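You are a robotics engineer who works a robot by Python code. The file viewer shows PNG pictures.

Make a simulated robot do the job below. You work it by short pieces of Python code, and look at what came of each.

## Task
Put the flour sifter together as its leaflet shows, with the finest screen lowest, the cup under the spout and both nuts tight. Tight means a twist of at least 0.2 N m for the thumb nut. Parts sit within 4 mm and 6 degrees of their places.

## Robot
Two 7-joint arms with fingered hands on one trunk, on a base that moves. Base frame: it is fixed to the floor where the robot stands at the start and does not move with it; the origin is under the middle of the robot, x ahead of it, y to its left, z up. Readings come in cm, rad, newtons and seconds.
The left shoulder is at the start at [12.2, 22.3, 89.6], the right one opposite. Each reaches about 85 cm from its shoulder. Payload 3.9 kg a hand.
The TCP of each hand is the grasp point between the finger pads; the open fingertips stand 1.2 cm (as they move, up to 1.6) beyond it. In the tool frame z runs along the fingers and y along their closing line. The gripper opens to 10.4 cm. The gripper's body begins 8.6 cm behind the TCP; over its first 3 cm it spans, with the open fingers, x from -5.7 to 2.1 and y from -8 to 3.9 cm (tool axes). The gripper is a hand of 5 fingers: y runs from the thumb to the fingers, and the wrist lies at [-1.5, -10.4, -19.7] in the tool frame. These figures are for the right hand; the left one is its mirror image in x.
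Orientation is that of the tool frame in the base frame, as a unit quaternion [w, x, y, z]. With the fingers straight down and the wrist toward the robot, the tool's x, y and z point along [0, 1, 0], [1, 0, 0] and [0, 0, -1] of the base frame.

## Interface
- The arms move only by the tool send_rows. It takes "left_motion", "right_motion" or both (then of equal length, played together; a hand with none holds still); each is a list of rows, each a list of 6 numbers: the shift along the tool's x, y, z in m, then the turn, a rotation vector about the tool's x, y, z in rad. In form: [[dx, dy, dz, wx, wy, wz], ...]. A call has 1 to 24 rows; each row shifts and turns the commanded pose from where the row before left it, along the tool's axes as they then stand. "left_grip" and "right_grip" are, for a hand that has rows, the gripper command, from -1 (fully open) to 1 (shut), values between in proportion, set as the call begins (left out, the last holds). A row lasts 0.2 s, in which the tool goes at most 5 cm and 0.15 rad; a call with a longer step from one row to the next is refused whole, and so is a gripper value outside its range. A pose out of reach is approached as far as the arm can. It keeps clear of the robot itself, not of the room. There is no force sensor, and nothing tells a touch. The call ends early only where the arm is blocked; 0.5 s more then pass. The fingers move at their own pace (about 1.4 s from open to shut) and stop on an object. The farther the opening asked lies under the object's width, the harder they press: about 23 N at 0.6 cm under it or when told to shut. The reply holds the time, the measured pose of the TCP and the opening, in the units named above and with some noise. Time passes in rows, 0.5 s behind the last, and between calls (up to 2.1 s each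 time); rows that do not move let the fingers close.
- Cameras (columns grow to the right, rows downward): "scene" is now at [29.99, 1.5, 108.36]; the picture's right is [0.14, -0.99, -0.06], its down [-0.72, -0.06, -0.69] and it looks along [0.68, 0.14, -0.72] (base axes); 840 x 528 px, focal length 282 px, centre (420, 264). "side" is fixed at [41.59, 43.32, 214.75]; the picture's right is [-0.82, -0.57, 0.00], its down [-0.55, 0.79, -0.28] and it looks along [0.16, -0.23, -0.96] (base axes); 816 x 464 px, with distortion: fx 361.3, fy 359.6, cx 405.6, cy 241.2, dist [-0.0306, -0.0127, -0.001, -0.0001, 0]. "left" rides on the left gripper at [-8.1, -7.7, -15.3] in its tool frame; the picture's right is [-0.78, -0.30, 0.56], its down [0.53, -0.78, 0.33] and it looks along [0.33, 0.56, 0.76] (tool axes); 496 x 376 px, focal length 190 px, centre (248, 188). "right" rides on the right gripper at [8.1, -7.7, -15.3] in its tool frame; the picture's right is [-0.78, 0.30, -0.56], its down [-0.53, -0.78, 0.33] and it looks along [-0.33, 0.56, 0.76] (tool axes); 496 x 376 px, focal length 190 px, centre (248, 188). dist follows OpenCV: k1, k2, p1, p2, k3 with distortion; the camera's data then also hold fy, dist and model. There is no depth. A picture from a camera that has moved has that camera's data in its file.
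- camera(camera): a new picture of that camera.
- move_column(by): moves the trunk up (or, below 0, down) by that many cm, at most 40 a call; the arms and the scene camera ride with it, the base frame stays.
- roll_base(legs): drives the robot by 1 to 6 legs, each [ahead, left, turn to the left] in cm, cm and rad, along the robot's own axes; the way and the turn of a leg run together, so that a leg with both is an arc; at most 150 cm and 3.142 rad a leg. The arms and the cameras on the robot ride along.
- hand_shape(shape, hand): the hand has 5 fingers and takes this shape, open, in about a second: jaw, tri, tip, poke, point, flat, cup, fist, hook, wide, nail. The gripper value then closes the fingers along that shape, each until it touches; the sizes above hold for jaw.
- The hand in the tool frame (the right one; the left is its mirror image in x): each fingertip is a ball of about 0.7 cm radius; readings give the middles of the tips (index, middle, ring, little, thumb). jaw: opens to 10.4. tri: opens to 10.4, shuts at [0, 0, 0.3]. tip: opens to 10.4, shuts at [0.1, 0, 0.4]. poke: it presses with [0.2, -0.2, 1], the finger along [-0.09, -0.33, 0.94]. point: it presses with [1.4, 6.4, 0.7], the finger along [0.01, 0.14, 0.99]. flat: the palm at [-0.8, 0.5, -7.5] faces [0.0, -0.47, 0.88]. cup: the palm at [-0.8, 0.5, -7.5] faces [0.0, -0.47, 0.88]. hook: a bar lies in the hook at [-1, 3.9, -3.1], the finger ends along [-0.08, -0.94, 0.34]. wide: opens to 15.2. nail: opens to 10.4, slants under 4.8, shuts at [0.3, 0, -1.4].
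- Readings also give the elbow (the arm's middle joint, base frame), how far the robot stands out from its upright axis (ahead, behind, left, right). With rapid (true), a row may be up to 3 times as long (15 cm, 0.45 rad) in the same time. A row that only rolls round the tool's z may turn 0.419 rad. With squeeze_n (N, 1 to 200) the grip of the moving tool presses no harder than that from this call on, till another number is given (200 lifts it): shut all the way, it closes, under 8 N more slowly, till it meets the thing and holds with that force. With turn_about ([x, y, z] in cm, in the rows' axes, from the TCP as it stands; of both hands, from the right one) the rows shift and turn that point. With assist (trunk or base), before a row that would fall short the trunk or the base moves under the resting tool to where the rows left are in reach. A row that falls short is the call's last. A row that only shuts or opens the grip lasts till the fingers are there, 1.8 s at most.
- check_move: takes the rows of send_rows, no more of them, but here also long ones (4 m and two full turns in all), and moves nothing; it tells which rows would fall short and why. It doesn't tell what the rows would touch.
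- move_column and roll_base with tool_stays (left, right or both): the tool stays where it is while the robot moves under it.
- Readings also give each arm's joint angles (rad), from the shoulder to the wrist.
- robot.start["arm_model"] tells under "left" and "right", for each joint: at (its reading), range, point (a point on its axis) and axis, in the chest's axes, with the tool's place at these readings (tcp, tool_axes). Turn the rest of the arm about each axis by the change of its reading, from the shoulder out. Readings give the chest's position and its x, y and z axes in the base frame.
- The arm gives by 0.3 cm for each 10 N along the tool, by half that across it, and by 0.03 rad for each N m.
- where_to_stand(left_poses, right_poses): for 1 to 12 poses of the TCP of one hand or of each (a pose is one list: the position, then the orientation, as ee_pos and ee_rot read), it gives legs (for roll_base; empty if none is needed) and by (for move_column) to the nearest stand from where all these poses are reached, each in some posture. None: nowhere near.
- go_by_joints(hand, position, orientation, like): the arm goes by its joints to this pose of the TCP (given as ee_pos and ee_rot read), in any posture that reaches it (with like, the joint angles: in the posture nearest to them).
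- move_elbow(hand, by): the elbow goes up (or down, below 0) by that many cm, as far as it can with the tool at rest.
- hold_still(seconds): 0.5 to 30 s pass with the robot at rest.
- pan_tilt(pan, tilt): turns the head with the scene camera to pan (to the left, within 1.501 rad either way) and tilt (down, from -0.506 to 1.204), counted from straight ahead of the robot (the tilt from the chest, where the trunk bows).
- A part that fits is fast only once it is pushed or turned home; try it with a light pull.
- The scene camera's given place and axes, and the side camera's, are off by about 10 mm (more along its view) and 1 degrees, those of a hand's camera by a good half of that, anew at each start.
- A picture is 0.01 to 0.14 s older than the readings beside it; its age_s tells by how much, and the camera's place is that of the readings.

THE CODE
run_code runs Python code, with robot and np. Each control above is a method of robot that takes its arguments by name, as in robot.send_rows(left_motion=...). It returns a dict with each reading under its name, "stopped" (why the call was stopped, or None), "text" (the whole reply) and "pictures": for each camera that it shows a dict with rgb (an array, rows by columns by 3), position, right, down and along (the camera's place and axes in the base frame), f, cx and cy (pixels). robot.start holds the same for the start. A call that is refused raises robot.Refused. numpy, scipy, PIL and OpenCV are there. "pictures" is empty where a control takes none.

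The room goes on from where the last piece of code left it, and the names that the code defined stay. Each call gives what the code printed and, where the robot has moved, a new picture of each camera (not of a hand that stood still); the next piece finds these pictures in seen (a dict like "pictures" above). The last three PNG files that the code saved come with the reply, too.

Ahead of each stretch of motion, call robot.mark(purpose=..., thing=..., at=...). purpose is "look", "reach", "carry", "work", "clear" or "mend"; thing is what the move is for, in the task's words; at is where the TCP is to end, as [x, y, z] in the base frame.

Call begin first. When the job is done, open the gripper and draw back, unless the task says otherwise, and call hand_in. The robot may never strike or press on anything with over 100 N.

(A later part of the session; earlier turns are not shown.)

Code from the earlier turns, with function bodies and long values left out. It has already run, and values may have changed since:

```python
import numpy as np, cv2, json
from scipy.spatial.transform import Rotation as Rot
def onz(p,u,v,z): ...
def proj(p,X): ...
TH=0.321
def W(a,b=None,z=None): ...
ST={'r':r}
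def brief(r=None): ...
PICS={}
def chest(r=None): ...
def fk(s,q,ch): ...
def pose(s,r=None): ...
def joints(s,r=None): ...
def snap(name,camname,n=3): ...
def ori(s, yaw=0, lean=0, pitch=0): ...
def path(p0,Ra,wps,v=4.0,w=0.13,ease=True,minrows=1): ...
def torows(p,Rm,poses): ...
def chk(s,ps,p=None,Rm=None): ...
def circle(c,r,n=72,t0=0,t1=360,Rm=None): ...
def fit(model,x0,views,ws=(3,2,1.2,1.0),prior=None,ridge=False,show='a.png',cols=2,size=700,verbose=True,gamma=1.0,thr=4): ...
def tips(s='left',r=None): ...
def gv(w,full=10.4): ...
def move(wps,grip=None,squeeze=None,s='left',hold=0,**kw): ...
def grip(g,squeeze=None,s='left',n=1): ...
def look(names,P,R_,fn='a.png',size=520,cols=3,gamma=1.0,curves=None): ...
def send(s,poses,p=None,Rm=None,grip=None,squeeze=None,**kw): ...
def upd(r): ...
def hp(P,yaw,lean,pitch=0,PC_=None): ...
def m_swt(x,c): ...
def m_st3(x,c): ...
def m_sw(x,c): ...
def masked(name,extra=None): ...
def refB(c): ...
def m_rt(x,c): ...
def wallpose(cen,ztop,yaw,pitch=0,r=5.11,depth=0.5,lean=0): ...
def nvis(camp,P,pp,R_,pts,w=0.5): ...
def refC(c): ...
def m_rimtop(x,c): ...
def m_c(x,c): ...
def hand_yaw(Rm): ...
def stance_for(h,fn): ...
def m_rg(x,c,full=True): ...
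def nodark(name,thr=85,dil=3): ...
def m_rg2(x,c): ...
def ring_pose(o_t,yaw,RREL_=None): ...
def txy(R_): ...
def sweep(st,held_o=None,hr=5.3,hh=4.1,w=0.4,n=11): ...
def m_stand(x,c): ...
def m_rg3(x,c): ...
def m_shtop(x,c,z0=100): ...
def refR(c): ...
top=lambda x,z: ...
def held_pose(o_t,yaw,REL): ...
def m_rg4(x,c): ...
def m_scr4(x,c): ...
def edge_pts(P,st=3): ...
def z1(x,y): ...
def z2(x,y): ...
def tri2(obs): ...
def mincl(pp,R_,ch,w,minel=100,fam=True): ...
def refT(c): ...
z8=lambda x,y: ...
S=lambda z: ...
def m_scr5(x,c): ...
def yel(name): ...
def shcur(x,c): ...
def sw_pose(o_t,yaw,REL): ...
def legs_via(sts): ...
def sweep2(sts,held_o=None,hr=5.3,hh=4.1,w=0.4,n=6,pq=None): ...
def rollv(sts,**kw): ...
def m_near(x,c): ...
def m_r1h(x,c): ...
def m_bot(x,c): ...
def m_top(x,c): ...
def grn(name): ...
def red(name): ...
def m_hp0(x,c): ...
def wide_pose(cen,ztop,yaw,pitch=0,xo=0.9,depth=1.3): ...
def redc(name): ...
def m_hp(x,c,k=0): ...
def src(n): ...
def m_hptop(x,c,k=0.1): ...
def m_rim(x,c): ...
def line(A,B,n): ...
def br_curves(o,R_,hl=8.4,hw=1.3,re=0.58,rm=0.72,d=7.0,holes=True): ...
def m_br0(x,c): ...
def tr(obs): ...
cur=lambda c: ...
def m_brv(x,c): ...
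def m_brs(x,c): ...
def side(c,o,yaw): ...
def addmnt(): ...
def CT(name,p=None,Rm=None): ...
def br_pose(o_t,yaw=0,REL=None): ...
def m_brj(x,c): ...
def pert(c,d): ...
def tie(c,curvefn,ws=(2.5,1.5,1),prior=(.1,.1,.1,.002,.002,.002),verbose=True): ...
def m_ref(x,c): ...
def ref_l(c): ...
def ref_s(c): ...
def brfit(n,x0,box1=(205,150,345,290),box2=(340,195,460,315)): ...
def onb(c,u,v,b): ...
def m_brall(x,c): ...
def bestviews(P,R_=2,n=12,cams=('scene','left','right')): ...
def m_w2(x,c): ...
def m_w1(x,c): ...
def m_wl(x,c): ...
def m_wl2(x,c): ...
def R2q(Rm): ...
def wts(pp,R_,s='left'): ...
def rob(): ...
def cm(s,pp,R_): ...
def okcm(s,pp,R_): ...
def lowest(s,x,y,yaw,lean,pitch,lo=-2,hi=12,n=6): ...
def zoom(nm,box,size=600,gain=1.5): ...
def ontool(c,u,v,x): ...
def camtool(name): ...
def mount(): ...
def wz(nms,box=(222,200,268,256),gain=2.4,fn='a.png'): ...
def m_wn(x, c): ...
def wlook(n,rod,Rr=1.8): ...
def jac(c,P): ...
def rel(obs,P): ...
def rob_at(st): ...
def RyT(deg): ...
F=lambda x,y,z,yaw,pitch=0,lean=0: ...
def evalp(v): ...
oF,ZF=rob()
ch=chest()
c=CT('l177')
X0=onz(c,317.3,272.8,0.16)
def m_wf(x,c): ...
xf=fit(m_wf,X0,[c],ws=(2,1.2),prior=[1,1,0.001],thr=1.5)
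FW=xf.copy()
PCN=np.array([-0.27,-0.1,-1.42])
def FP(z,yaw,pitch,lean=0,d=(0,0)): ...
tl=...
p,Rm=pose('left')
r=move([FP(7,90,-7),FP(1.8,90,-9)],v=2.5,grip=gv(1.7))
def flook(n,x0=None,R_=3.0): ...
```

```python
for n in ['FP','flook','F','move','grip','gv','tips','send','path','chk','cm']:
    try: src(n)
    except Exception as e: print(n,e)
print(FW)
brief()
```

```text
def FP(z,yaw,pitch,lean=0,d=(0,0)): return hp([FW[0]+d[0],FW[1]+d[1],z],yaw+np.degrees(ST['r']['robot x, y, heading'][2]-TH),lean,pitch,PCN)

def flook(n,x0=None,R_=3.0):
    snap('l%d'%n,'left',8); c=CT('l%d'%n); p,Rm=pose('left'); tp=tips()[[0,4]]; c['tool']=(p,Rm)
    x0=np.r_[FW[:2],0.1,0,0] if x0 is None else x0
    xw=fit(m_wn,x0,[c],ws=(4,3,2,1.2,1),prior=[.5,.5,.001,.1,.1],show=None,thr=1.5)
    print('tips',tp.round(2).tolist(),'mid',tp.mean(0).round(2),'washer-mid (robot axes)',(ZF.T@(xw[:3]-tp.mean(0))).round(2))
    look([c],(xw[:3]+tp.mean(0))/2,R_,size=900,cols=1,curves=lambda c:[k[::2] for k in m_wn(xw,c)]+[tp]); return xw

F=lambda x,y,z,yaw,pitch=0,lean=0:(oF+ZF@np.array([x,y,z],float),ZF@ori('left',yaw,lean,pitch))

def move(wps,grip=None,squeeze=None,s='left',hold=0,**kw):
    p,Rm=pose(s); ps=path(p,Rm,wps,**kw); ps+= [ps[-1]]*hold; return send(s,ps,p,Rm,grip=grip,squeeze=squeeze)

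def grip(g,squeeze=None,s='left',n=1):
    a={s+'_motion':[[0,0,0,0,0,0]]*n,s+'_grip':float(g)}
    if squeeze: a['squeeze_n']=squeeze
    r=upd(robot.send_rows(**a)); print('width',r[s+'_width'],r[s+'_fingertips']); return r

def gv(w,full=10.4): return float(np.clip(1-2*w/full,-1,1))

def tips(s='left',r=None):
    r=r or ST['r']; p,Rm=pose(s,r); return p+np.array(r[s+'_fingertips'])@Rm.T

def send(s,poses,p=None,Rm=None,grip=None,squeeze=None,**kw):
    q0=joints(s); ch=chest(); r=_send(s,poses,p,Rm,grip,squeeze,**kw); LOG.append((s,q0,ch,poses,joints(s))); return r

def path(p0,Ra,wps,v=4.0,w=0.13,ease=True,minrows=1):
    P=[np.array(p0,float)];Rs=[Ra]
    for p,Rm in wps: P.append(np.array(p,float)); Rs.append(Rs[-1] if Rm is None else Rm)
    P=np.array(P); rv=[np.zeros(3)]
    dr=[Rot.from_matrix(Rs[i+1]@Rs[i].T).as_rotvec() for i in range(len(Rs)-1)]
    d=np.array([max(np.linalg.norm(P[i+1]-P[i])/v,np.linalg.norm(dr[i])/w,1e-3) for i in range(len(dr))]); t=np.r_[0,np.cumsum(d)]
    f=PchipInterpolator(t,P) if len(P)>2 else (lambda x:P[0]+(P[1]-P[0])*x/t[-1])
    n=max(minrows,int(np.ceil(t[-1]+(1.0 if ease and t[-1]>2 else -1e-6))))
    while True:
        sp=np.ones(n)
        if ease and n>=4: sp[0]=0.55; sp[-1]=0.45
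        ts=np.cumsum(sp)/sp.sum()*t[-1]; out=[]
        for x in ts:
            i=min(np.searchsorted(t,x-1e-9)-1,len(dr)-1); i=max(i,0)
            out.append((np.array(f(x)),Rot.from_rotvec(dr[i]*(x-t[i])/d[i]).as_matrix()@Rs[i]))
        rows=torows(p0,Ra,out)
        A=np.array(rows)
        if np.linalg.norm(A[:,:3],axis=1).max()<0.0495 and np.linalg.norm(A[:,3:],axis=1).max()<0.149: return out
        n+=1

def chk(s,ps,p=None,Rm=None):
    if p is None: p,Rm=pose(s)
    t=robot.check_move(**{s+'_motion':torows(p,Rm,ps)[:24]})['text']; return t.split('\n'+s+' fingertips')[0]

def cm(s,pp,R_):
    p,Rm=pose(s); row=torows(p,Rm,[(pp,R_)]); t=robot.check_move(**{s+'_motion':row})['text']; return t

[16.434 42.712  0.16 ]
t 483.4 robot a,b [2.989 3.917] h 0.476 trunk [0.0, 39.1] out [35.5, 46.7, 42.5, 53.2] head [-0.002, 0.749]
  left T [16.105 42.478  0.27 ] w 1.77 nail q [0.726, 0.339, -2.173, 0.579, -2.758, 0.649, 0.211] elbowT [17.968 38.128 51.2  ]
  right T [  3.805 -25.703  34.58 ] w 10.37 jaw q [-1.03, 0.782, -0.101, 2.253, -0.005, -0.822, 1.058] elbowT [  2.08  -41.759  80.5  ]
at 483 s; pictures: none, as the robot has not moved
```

```python
xw=flook(179)
p,Rm=pose('left')
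print(ST['r']['left_fingertips'])
for z,pt in [(0.5,-9),(0.35,-9),(0.3,-10),(0.2,-10),(0.1,-11),(0.0,-11)]:
    pp,R_=FP(z,90,pt)
    tp=pp+np.array(ST['r']['left_fingertips'])@R_.T
    print(z,pt,pp.round(2),'tips z',tp[:,2].round(2),cm('left',pp,R_)[:200].replace('\n',' '))
```

```text
fit [16.494 42.73   0.1   -0.     0.016] +- [0.008 0.011 0.001 0.1   0.1  ] res ['0.13/45']
tips [[16.16, 44.3, 1.39], [16.58, 41.21, 2.01]] mid [16.37 42.76  1.7 ] washer-mid (robot axes) [ 0.12 -0.04 -1.6 ]
[[-0.34, 1.6, -1.38], [0.92, -0.38, -4.69], [2.44, -0.71, -5.53], [3.65, -0.81, -6.19], [-0.28, -1.58, -1.51]]
0.5 -9 [16.19 42.55 -0.92] tips z [0.19 3.77 4.65 5.32 0.82] every row is in reach left fingertips at the last pose, as now bent (base frame): [[1.3, 47.3, 0.2], [0.9, 45.5, 3.7], [-0.4, 44.6, 4.7], [-1.4, 44.1, 5.3], [2.8, 44.5, 0.8]]
0.35 -9 [16.19 42.55 -1.07] tips z [0.04 3.62 4.5  5.17 0.67] every row is in reach left fingertips at the last pose, as now bent (base frame): [[1.3, 47.3, 0.0], [0.9, 45.5, 3.6], [-0.4, 44.6, 4.5], [-1.4, 44.1, 5.2], [2.8, 44.5, 0.6]]
0.3 -10 [16.19 42.52 -1.12] tips z [-0.03  3.57  4.45  5.12  0.65] every row is in reach left fingertips at the last pose, as now bent (base frame): [[1.3, 47.3, 0.0], [0.9, 45.5, 3.6], [-0.5, 44.7, 4.5], [-1.4, 44.2, 5.1], [2.8, 44.5, 0.6]]
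0.2 -10 [16.19 42.52 -1.22] tips z [-0.13  3.47  4.35  5.02  0.55] every row is in reach left fingertips at the last pose, as now bent (base frame): [[1.3, 47.3, -0.1], [0.9, 45.5, 3.5], [-0.5, 44.7, 4.4], [-1.4, 44.2, 5.0], [2.8, 44.5, 0.5]]
0.1 -11 [16.19 42.5  -1.31] tips z [-0.26  3.36  4.25  4.92  0.47] every row is in reach left fingertips at the last pose, as now bent (base frame): [[1.3, 47.3, -0.3], [0.9, 45.6, 3.3], [-0.5, 44.7, 4.3], [-1.5, 44.2, 4.9], [2.8, 44.5, 0.4]]
0.0 -11 [16.19 42.5  -1.41] tips z [-0.36  3.26  4.15  4.82  0.37] every row is in reach left fingertips at the last pose, as now bent (base frame): [[1.3, 47.3, -0.4], [0.9, 45.6, 3.2], [-0.5, 44.7, 4.2], [-1.5, 44.2, 4.8], [2.7, 44.5, 0.3]]
at 483 s; pictures: scene, side, a.png
```

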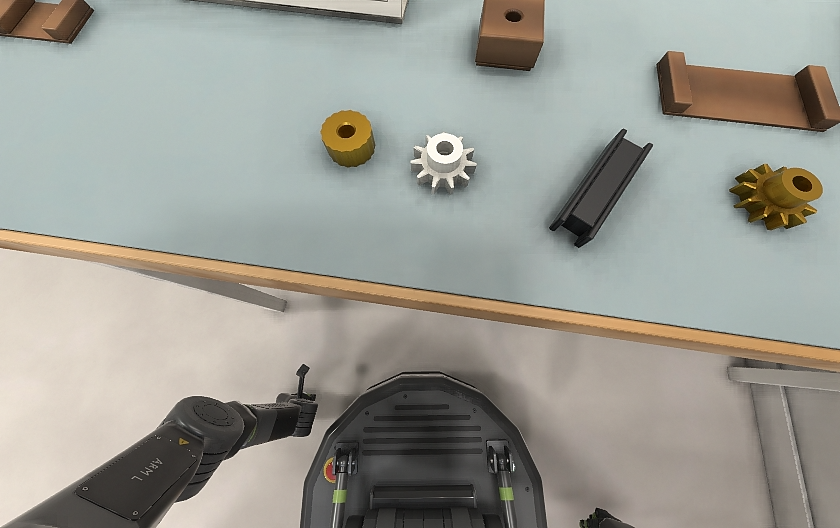

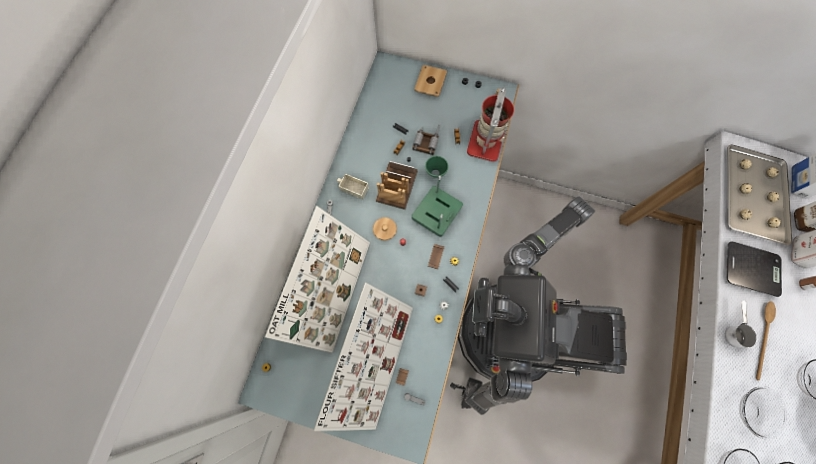

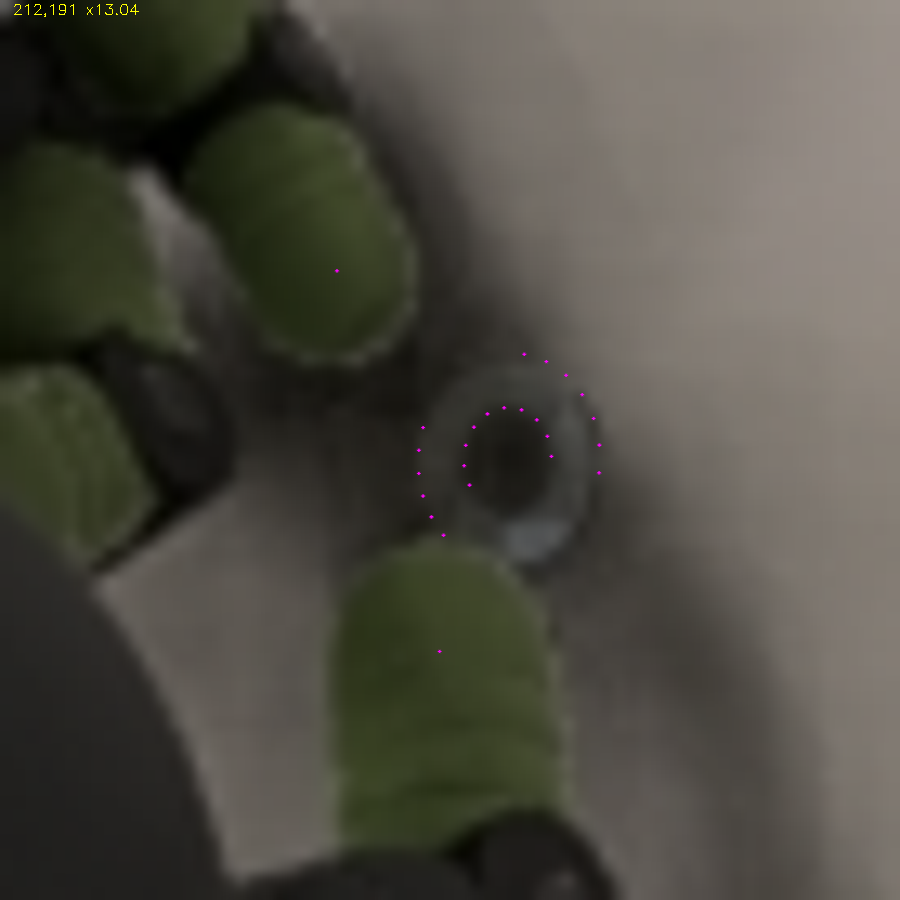

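```python
p,Rm=pose('left')
d=np.array([0.12,0.02,-1.2])
robot.mark(purpose='mend',thing='washer (fallen on the floor)',at=W(*(p+d)).tolist())
r=move([(p+d,Rm)],v=0.5,hold=1)
print(r['stopped']); brief(); print(r['left_fingertips']); print('cmd',(p+d).round(2))
xw=flook(180)
```

```text
None
t 484.9 robot a,b [2.989 3.917] h 0.478 trunk [0.0, 39.1] out [35.5, 46.7, 42.7, 53.3] head [-0.002, 0.749]
  left T [15.982 42.93  -0.72 ] w 1.74 nail q [0.665, 0.251, -2.152, 0.365, -2.686, 0.567, 0.127] elbowT [16.439 35.496 50.45 ]
  right T [  3.779 -25.748  34.53 ] w 10.37 jaw q [-1.028, 0.782, -0.101, 2.253, -0.005, -0.824, 1.056] elbowT [  2.08  -41.759  80.5  ]
[[-0.3, 1.25, -1.63], [0.92, -0.38, -4.69], [2.44, -0.71, -5.53], [3.65, -0.81, -6.19], [-0.28, -1.58, -1.51]]
cmd [16.23 42.5  -0.93]
fit [16.442 42.766  0.1    0.003  0.01 ] +- [0.01  0.011 0.001 0.1   0.1  ] res ['0.38/46']
tips [[16.05, 44.42, 0.73], [16.47, 41.63, 0.99]] mid [16.26 43.03  0.86] washer-mid (robot axes) [ 0.14 -0.28 -0.76]
at 485 s; pictures: scene, left, side, a.png
```

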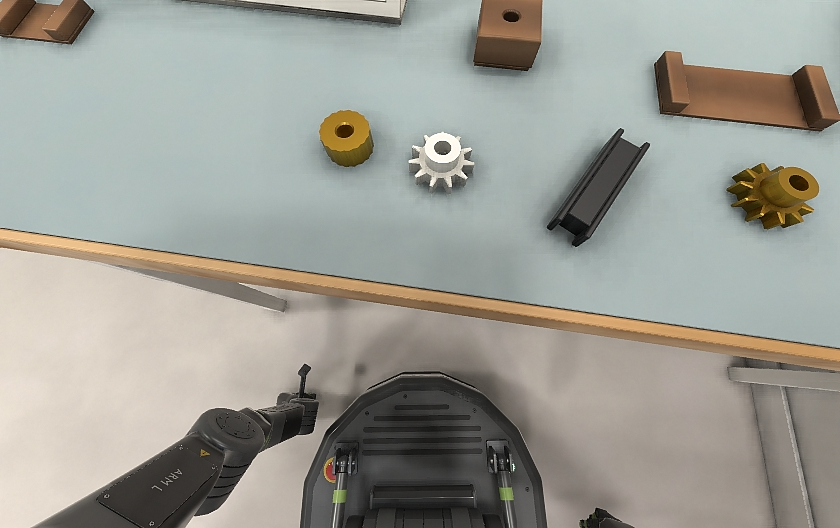

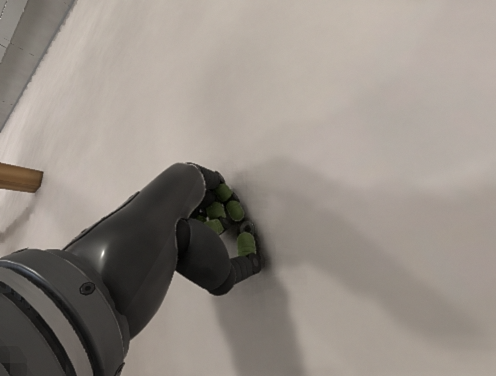

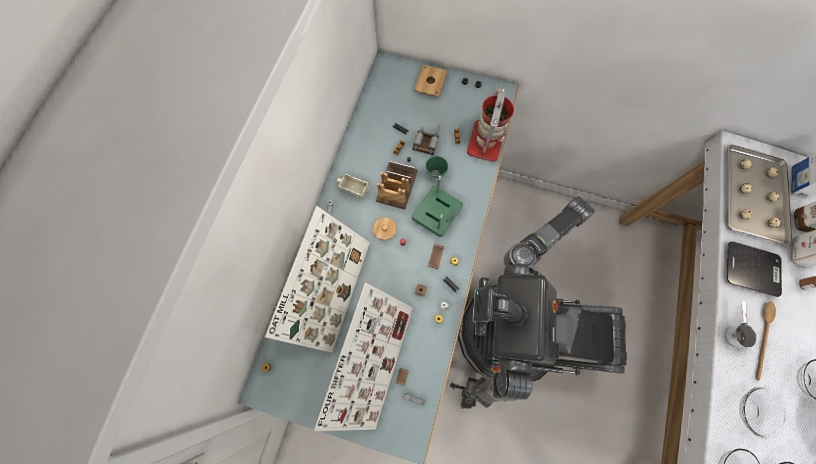

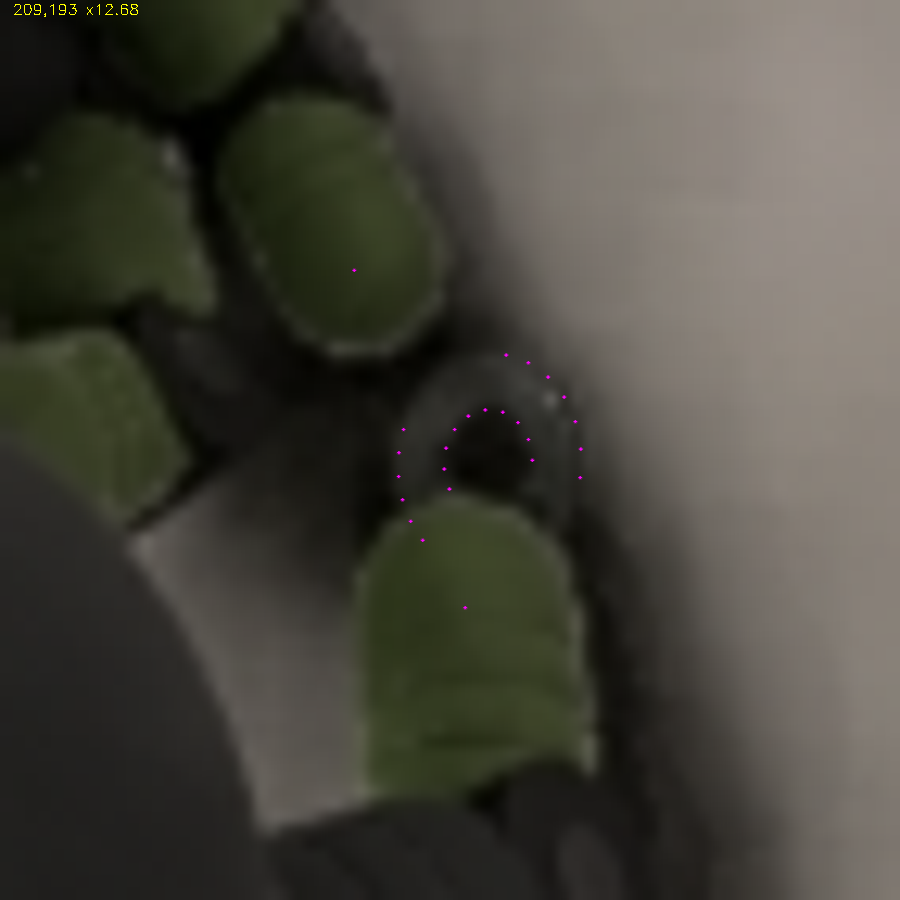

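```python
p,Rm=pose('left')
print('tool z',Rm[:,2].round(3),'y',Rm[:,1].round(3), 'pitch now',np.degrees(np.arcsin(Rm[2,1])).round(2))
R2=Rot.from_rotvec(np.radians(-0.7)*np.array([1.,0,0])).as_matrix()
Rt=Rm@R2
print('new pitch',np.degrees(np.arcsin(Rt[2,1])).round(2))
d=np.array([0.2,-0.32,-0.3])
print(chk('left',[(p+d,Rt)]))
print(chk('left',[(p+d,Rm)]))
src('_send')
```

```text
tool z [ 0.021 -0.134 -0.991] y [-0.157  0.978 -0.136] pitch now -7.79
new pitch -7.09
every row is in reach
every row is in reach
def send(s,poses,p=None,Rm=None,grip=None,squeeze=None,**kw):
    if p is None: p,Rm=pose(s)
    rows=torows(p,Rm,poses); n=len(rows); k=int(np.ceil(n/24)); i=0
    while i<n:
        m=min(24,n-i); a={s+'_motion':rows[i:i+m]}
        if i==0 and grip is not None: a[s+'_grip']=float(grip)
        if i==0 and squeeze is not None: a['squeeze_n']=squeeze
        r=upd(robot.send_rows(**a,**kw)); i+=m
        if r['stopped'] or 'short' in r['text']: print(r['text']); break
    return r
at 485 s; pictures: scene, side
```

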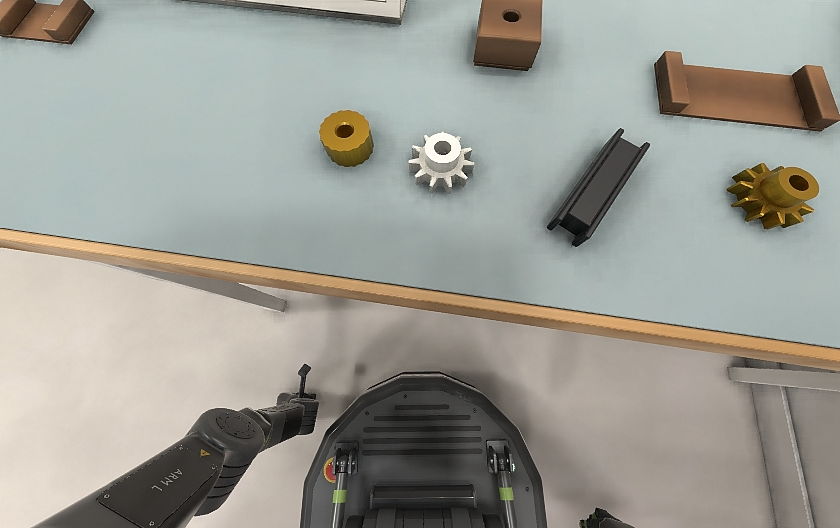

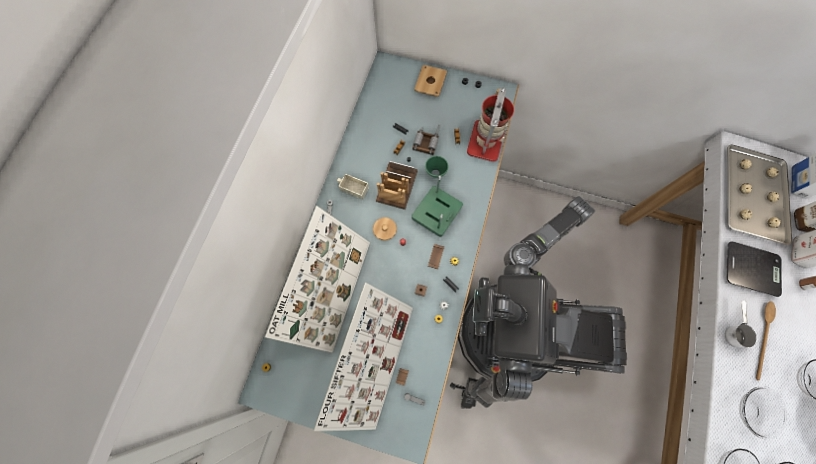

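```python
Rt=Rm@Rot.from_rotvec(np.radians(0.6)*np.array([1.,0,0])).as_matrix()
print(np.degrees(np.arcsin(Rt[2,1])).round(2))
r=move([(p+d*[1,1,0.15],Rm),(p+d,Rt)],v=0.4,hold=1)
print(r['stopped']); brief(); print(r['left_fingertips']); print('cmd',(p+d).round(2))
p,Rm=pose('left'); print('pitch now',np.degrees(np.arcsin(Rm[2,1])).round(2))
xw=flook(181)
```

```text
-8.39
None
t 486.0 robot a,b [2.989 3.917] h 0.478 trunk [0.0, 39.1] out [35.4, 46.8, 42.7, 53.4] head [-0.002, 0.749]
  left T [16.064 42.987 -0.71 ] w 1.75 nail q [0.644, 0.22, -2.147, 0.293, -2.672, 0.546, 0.11] elbowT [16.541 34.345 50.56 ]
  right T [  3.744 -25.725  34.52 ] w 10.37 jaw q [-1.028, 0.78, -0.103, 2.253, -0.007, -0.827, 1.056] elbowT [  2.087 -41.993  80.38 ]
[[-0.38, 1.14, -1.75], [0.92, -0.38, -4.69], [2.44, -0.71, -5.53], [3.65, -0.81, -6.19], [-0.28, -1.58, -1.51]]
cmd [16.18 42.61 -1.02]
pitch now -7.18
fit [16.468 42.948  0.1    0.001  0.002] +- [0.008 0.011 0.001 0.1   0.1  ] res ['0.12/41']
tips [[16.21, 44.38, 0.89], [16.55, 41.67, 0.99]] mid [16.38 43.02  0.94] washer-mid (robot axes) [ 0.07 -0.09 -0.84]
at 486 s; pictures: scene, side, a.png
```

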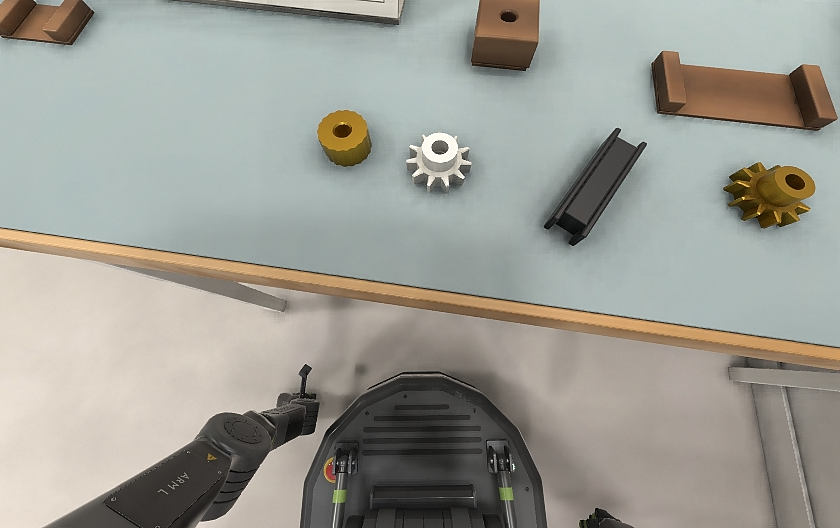

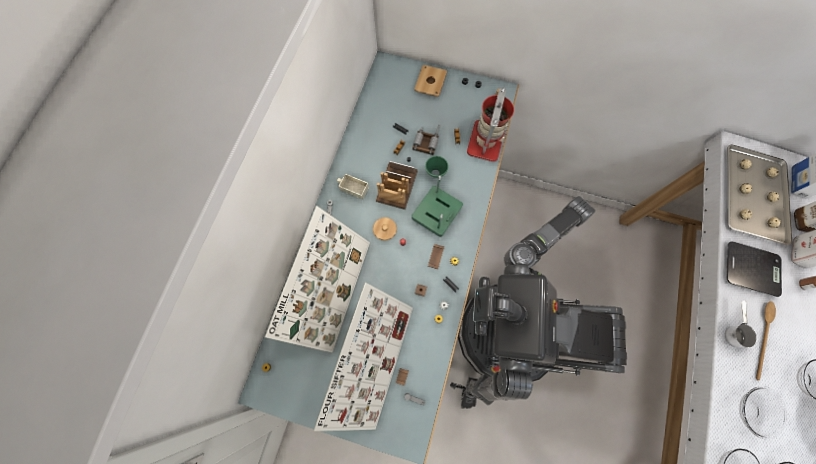

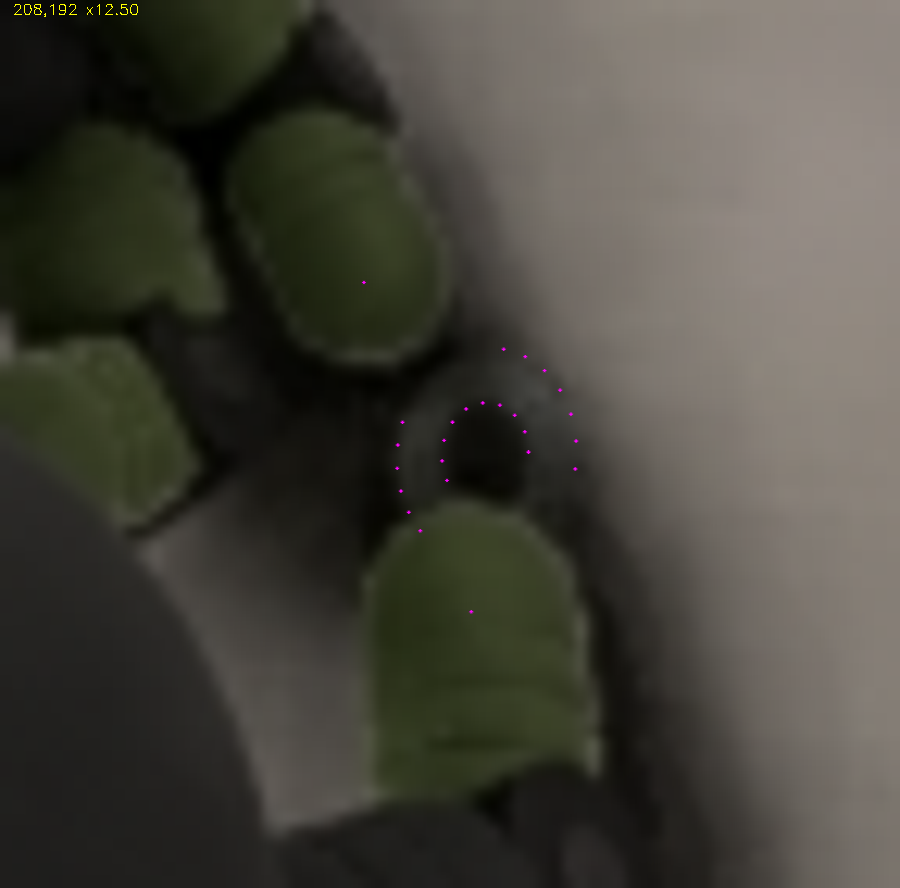

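```python
p,Rm=pose('left')
print(chk('left',[(p+[0.05,-0.08,-0.18],Rm)]))
r=move([(p+[0.05,-0.08,-0.18],Rm)],v=0.4,hold=0)
print(r['stopped'],r['left_fingertips'],tips()[[0,4]].round(2))
r=grip(1,squeeze=3,n=1)
brief()
xw=flook(182)
```

```text
every row is in reach
STOPPED: stopped in row 1 (left hand): the arm was blocked; the commanded pose is now the measured one
time: 486.9
left_ee_pos: [1.51, 46.01, -0.72]
left_ee_rot: [0.019, -0.238, 0.97, -0.047]
left_width: 1.44
left_shape: nail
left_fingertips: [[-0.39, 1.15, -1.63], [0.92, -0.38, -4.69], [2.44, -0.71, -5.53], [3.65, -0.81, -6.19], [-0.28, -1.58, -1.51]]
left_joint angles: [0.621, 0.19, -2.121, 0.23, -2.676, 0.552, 0.091]
left_elbow: [4.34, 36.41, 50.26]
right_ee_pos: [11.68, -23.22, 34.56]
right_ee_rot: [-0.217, 0.588, 0.709, -0.321]
right_width: 10.37
right_shape: jaw
right_fingertips: [[0.66, 5.83, 0.27], [-1.12, 5.83, 0.42], [-2.87, 5.83, -0.01], [-4.26, 5.78, -1.91], [-0.01, -5.88, 0.1]]
right_joint angles: [-1.028, 0.78, -0.103, 2.253, -0.005, -0.826, 1.056]
right_elbow: [15.23, -39.19, 80.38]
left joints allow a turn about the tool's z of: [0.175, -0.175]
trunk travel left (down, up): [0.0, 39.1]
robot x, y, heading: [1.62, 4.66, 0.476]
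stands out: [35.4, 46.8, 42.7, 53.3]
chest position: [12.14, 9.94, 84.62]
chest axes: [[0.7649, 0.3947, -0.5091], [-0.4572, 0.8894, 0.0025], [0.4538, 0.2308, 0.8607]]
head pan, tilt: [-0.002, 0.749]
stopped in row 1 (left hand): the arm was blocked; the commanded pose is now the measured one
stopped in row 1 (left hand): the arm was blocked; the commanded pose is now the measured one [[-0.39, 1.15, -1.63], [0.92, -0.38, -4.69], [2.44, -0.71, -5.53], [3.65, -0.81, -6.19], [-0.28, -1.58, -1.51]] [[16.1  44.53  0.79]
 [16.43 41.82  0.94]]
width 0.93 [[-0.34, 0.82, -1.59], [0.91, -0.38, -5.22], [2.48, -0.74, -5.89], [3.57, -0.82, -6.52], [-0.24, -1.38, -1.48]]
t 487.9 robot a,b [2.982 3.93 ] h 0.476 trunk [0.0, 39.1] out [35.4, 46.7, 42.7, 53.3] head [-0.002, 0.749]
  left T [15.918 43.436 -0.68 ] w 0.93 nail q [0.621, 0.195, -2.119, 0.227, -2.67, 0.539, 0.084] elbowT [15.416 33.276 50.36 ]
  right T [  3.767 -25.691  34.33 ] w 10.37 jaw q [-1.028, 0.782, -0.101, 2.253, -0.005, -0.824, 1.056] elbowT [  2.251 -42.069  80.42 ]
fit [16.128 42.889  0.1   -0.     0.003] +- [0.013 0.014 0.001 0.1   0.1  ] res ['0.30/29']
tips [[16.07, 44.46, 0.82], [16.33, 42.27, 0.94]] mid [16.2  43.37  0.88] washer-mid (robot axes) [-0.15 -0.46 -0.78]
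at 488 s; pictures: scene, left, side, a.png
```

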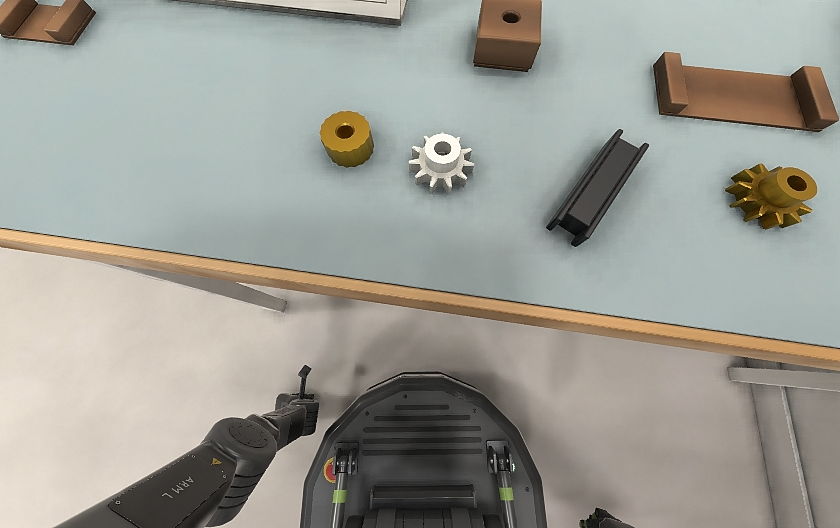

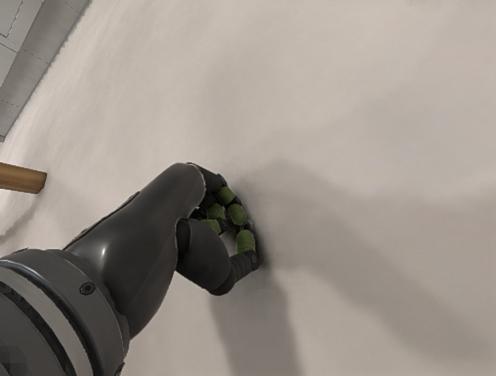

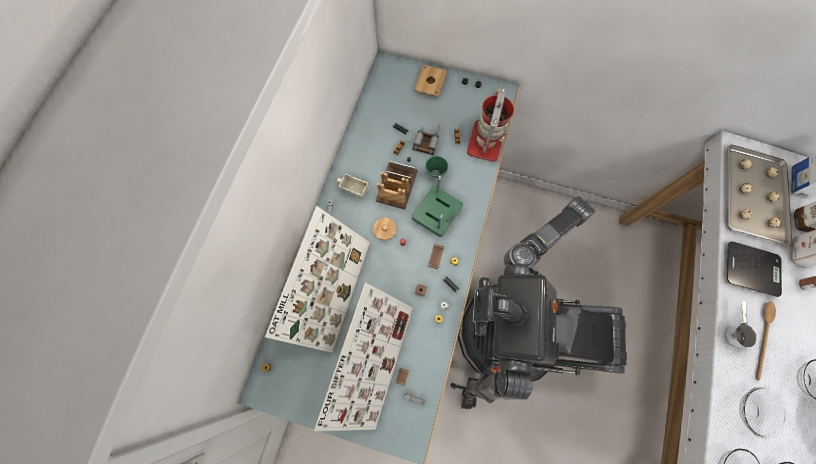

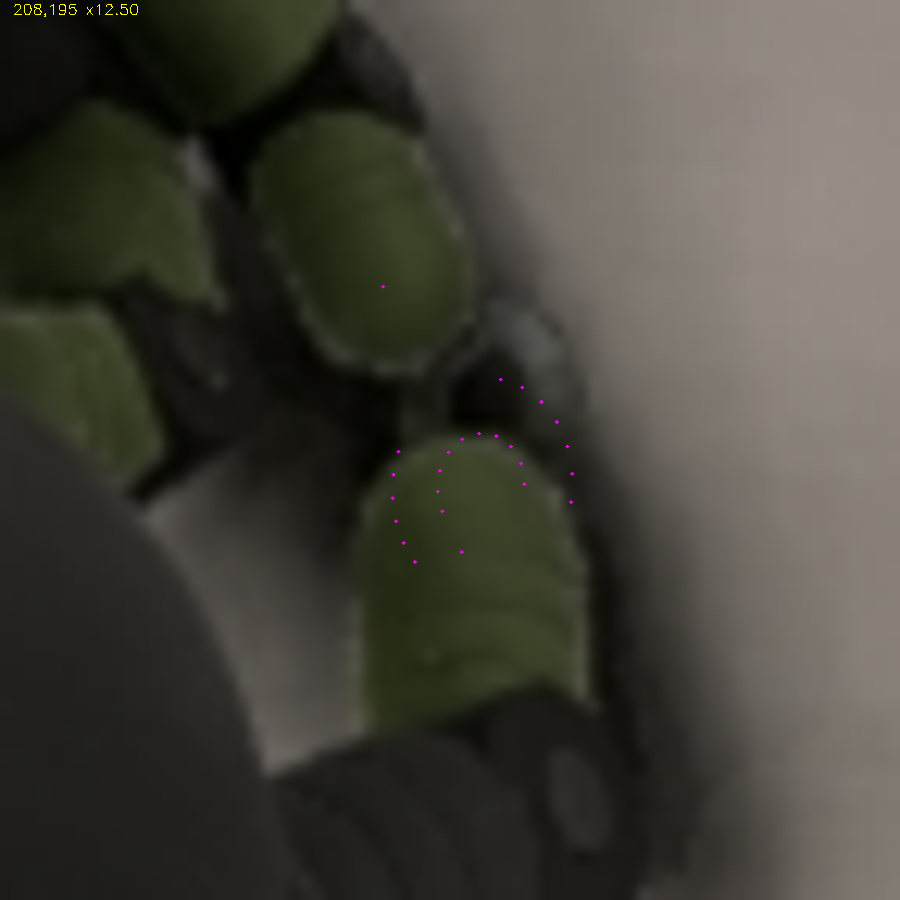

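```python
p,Rm=pose('left')
xw=flook(183,x0=np.r_[16.2,43.45,0.1,0,0]); print('rel',(Rm.T@(xw[:3]-p)).round(2))
ps=[(p+[0,0,z],Rm) for z in (0.3,0.7,1.3,2.1,2.9,3.5)]
print(chk('left',ps))
r=send('left',ps,p,Rm)
brief(); print(r['left_fingertips'])
snap('l184','left',8); c=CT('l184'); p,Rm=pose('left')
look([c],p+Rm@np.array([-0.2,-0.2,-1]),3.0,size=900,cols=1)
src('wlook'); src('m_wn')
```

```text
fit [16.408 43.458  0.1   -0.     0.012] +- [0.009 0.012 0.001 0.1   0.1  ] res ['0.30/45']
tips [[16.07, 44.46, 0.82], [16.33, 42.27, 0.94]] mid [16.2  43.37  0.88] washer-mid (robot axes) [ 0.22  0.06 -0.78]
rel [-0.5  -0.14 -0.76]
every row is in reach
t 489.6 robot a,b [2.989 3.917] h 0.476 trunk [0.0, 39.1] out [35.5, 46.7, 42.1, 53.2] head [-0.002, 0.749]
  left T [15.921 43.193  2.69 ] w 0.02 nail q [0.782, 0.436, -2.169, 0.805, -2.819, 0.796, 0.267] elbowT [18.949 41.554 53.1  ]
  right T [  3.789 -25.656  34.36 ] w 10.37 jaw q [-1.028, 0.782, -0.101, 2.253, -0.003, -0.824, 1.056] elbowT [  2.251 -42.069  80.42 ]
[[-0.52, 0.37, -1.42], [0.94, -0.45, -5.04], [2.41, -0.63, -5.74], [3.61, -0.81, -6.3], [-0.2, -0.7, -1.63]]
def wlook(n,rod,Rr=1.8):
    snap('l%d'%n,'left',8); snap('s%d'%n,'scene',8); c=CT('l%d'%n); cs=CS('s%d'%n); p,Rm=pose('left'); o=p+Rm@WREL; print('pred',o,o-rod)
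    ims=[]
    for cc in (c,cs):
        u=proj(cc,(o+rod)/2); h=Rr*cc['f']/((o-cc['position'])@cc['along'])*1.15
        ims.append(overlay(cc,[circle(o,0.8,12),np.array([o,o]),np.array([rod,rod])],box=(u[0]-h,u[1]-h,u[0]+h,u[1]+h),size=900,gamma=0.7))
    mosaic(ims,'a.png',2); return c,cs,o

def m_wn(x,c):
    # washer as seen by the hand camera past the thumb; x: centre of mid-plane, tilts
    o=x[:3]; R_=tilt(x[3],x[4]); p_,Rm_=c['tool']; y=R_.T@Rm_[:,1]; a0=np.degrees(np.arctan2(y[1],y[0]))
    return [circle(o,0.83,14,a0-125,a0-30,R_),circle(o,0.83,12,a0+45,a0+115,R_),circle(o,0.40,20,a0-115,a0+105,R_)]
at 490 s; pictures: scene, left, side, a.png
```

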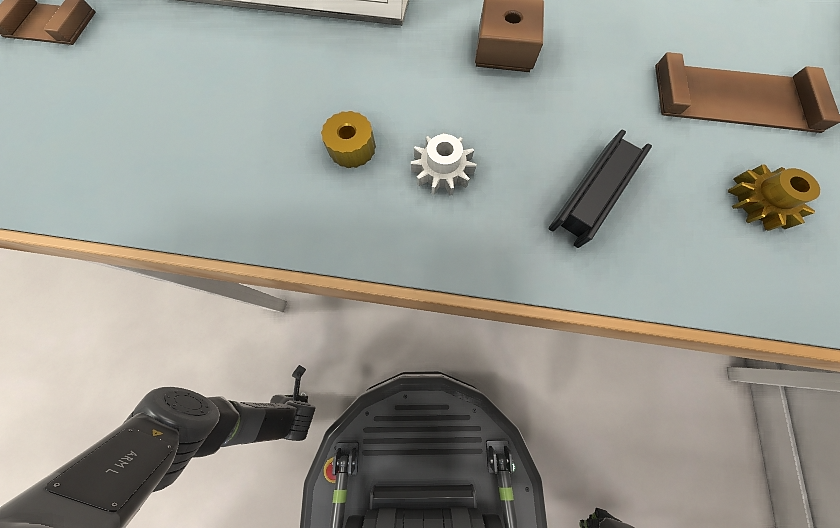

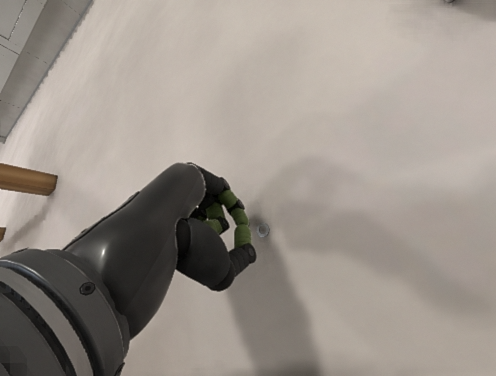

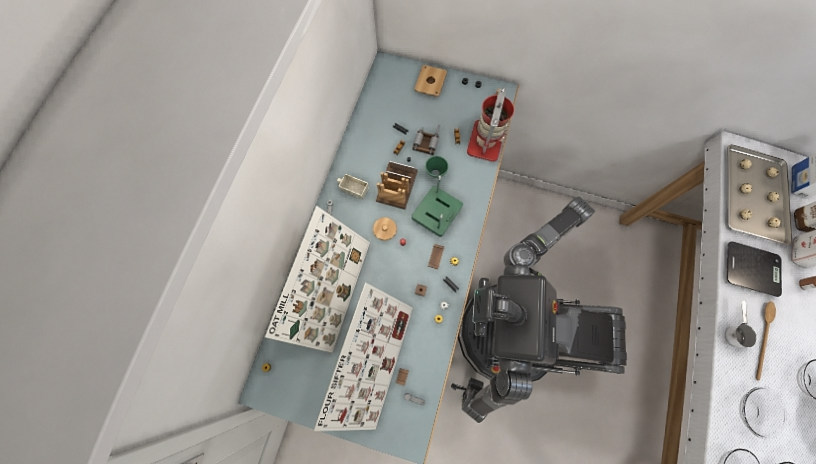

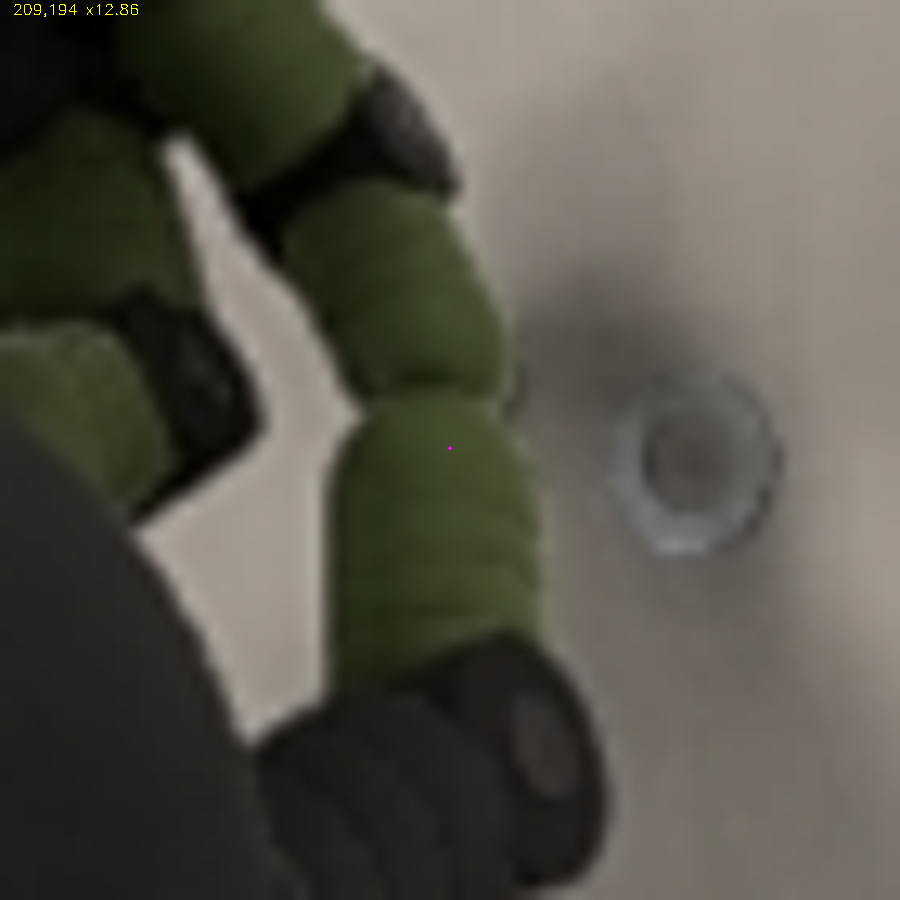

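```python
def m_wf(x,c):
    o=x[:3]; return [circle(o,0.81,36),circle(o,0.42,24)]
cs_={n:CT('l%d'%n) for n in (177,178,179,180,181,183,184) if 'l%d'%n in PICS}
print(cs_.keys())
for n,c in cs_.items(): print(n,c['position'].round(2),[k for k in c.keys()])
c=cs_[184]
u=proj(c,np.array([16.4,43.4,0.1])); print(u)
for z in (0.1,0.3):
    x=fit(m_wf,np.r_[16.5,43.3,z],[c],ws=(6,4,3,2,1.2,1),prior=[.5,.5,.001],show=None,thr=1.5)
look([c],x,2.0,size=700,cols=1,curves=lambda c:m_wf(x,c))
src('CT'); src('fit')
```

```text
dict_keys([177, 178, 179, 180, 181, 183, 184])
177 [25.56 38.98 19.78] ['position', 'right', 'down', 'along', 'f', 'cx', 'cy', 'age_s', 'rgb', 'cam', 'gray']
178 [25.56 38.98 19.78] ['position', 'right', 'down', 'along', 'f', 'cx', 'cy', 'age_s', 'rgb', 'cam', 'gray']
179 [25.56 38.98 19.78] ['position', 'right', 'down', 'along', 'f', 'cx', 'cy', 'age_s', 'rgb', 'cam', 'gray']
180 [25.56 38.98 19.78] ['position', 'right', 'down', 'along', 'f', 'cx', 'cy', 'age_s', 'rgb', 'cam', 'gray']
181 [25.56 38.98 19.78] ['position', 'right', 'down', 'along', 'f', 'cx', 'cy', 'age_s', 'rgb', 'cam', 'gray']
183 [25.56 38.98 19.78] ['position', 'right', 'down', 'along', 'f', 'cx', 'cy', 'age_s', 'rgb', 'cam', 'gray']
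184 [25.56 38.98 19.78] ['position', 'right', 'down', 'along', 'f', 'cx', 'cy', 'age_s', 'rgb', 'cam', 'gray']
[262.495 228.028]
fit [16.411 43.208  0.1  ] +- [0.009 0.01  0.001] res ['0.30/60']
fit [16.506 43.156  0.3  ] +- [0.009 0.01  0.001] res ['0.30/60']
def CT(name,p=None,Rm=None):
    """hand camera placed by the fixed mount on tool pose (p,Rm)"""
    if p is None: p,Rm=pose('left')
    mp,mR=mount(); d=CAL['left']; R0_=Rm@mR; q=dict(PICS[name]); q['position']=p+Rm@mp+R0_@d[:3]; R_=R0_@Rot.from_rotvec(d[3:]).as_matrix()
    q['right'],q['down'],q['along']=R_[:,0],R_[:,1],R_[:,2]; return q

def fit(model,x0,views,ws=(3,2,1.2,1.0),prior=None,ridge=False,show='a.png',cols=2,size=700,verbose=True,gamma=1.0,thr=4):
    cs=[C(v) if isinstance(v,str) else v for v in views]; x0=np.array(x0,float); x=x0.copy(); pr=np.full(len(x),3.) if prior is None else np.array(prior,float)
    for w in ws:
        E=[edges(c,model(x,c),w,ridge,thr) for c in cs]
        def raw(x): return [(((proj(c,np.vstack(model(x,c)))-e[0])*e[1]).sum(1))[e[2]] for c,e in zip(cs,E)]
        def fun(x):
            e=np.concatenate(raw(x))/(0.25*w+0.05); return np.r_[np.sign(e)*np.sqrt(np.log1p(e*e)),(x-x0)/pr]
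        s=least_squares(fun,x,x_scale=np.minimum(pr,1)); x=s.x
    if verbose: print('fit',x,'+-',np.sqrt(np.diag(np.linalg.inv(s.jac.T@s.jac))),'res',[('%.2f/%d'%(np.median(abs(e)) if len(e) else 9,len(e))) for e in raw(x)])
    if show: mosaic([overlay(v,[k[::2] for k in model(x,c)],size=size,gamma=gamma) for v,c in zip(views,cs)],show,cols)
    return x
at 490 s; pictures: a.png
```

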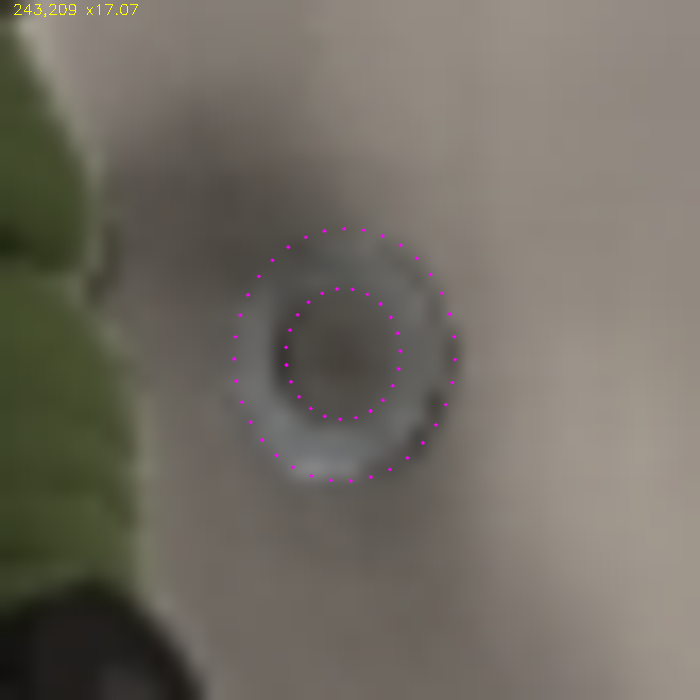

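```python
ch=chest(); q=joints('left'); t,Rc,pts,axs=fk('left',q,ch); p,Rm=pose('left')
print('fk err',(t-p).round(2)); sh=pts[1]; wr=pts[5]
print('shoulder',(ZF.T@(sh-oF)).round(2),'wrist',(ZF.T@(wr-oF)).round(2),'wrist in tool',(Rc.T@(wr-t)).round(2),'washer',(ZF.T@(np.array([16.41,43.21,0])-oF)).round(2))
for q4 in (0.035,0.1,0.2,0.3,0.5):
    qq=q.copy(); qq[3]=q4; P_=fk('left',qq,ch)[2]; print(q4,np.linalg.norm(P_[5]-P_[1]).round(3))
# check_move grid for level-ish pinch
def trial(x,y,z,yaw,pitch,lean=0):
    R_=ZF@ori('left',yaw,lean,pitch); pp=oF+ZF@np.array([x,y,z],float)-R_@PCN
    t=cm('left',pp,R_); return t.split('\n')[0][:230]
for (x,y) in [(19.4,36.8),(16,36),(14,35),(16,34),(14,33),(12,36)]:
    for z in (0.9,0.6):
        print(x,y,z,trial(x,y,z,90,-3))
```

```text
fk err [ 0.01  0.05 -0.11]
shoulder [15.16 22.43 82.55] wrist [17.17 28.89 23.4 ] wrist in tool [  1.49 -10.44 -19.72] washer [19.33 36.75  0.  ]
0.035 63.053
0.1 63.114
0.2 63.077
0.3 62.882
0.5 62.024
19.4 36.8 0.9 every row is in reach
19.4 36.8 0.6 left hand would fall short: row 1 (row 1: the arm is stretched; short by 0.5 cm and 0.0 rad; no clear posture reaches the last pose from here; with assist the robot looks for a place from which the rows are in reach)
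16 36 0.9 every row is in reach
16 36 0.6 left hand would fall short: row 1 (row 1: the arm is stretched; short by 0.3 cm and 0.0 rad; no clear posture reaches the last pose from here; with assist the robot looks for a place from which the rows are in reach)
14 35 0.9 left hand would fall short: row 1 (row 1: the arm would meet the robot's body; short by 2.5 cm and 0.035 rad; no clear posture reaches the last pose from here; with assist the robot looks for a place from which the rows are in rea
14 35 0.6 left hand would fall short: row 1 (row 1: the arm would meet the robot's body; short by 2.5 cm and 0.035 rad; no clear posture reaches the last pose from here; with assist the robot looks for a place from which the rows are in rea
16 34 0.9 left hand would fall short: row 1 (row 1: the arm would meet the robot's body; short by 2.1 cm and 0.035 rad; no clear posture reaches the last pose from here; with assist the robot looks for a place from which the rows are in rea
16 34 0.6 left hand would fall short: row 1 (row 1: the arm would meet the robot's body; short by 2.2 cm and 0.035 rad; no clear posture reaches the last pose from here; with assist the robot looks for a place from which the rows are in rea
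14 33 0.9 left hand would fall short: row 1 (row 1: the arm would meet the robot's body; short by 4.0 cm and 0.035 rad; no clear posture reaches the last pose from here; with assist the robot looks for a place from which the rows are in rea
14 33 0.6 left hand would fall short: row 1 (row 1: the arm would meet the robot's body; short by 4.1 cm and 0.035 rad; no clear posture reaches the last pose from here; with assist the robot looks for a place from which the rows are in rea
12 36 0.9 left hand would fall short: row 1 (row 1: the arm would meet the robot's body; short by 3.2 cm and 0.035 rad; no clear posture reaches the last pose from here; with assist the robot looks for a place from which the rows are in rea
12 36 0.6 left hand would fall short: row 1 (row 1: the arm would meet the robot's body; short by 3.2 cm and 0.035 rad; no clear posture reaches the last pose from here; with assist the robot looks for a place from which the rows are in rea
at 490 s; pictures: scene, side
```

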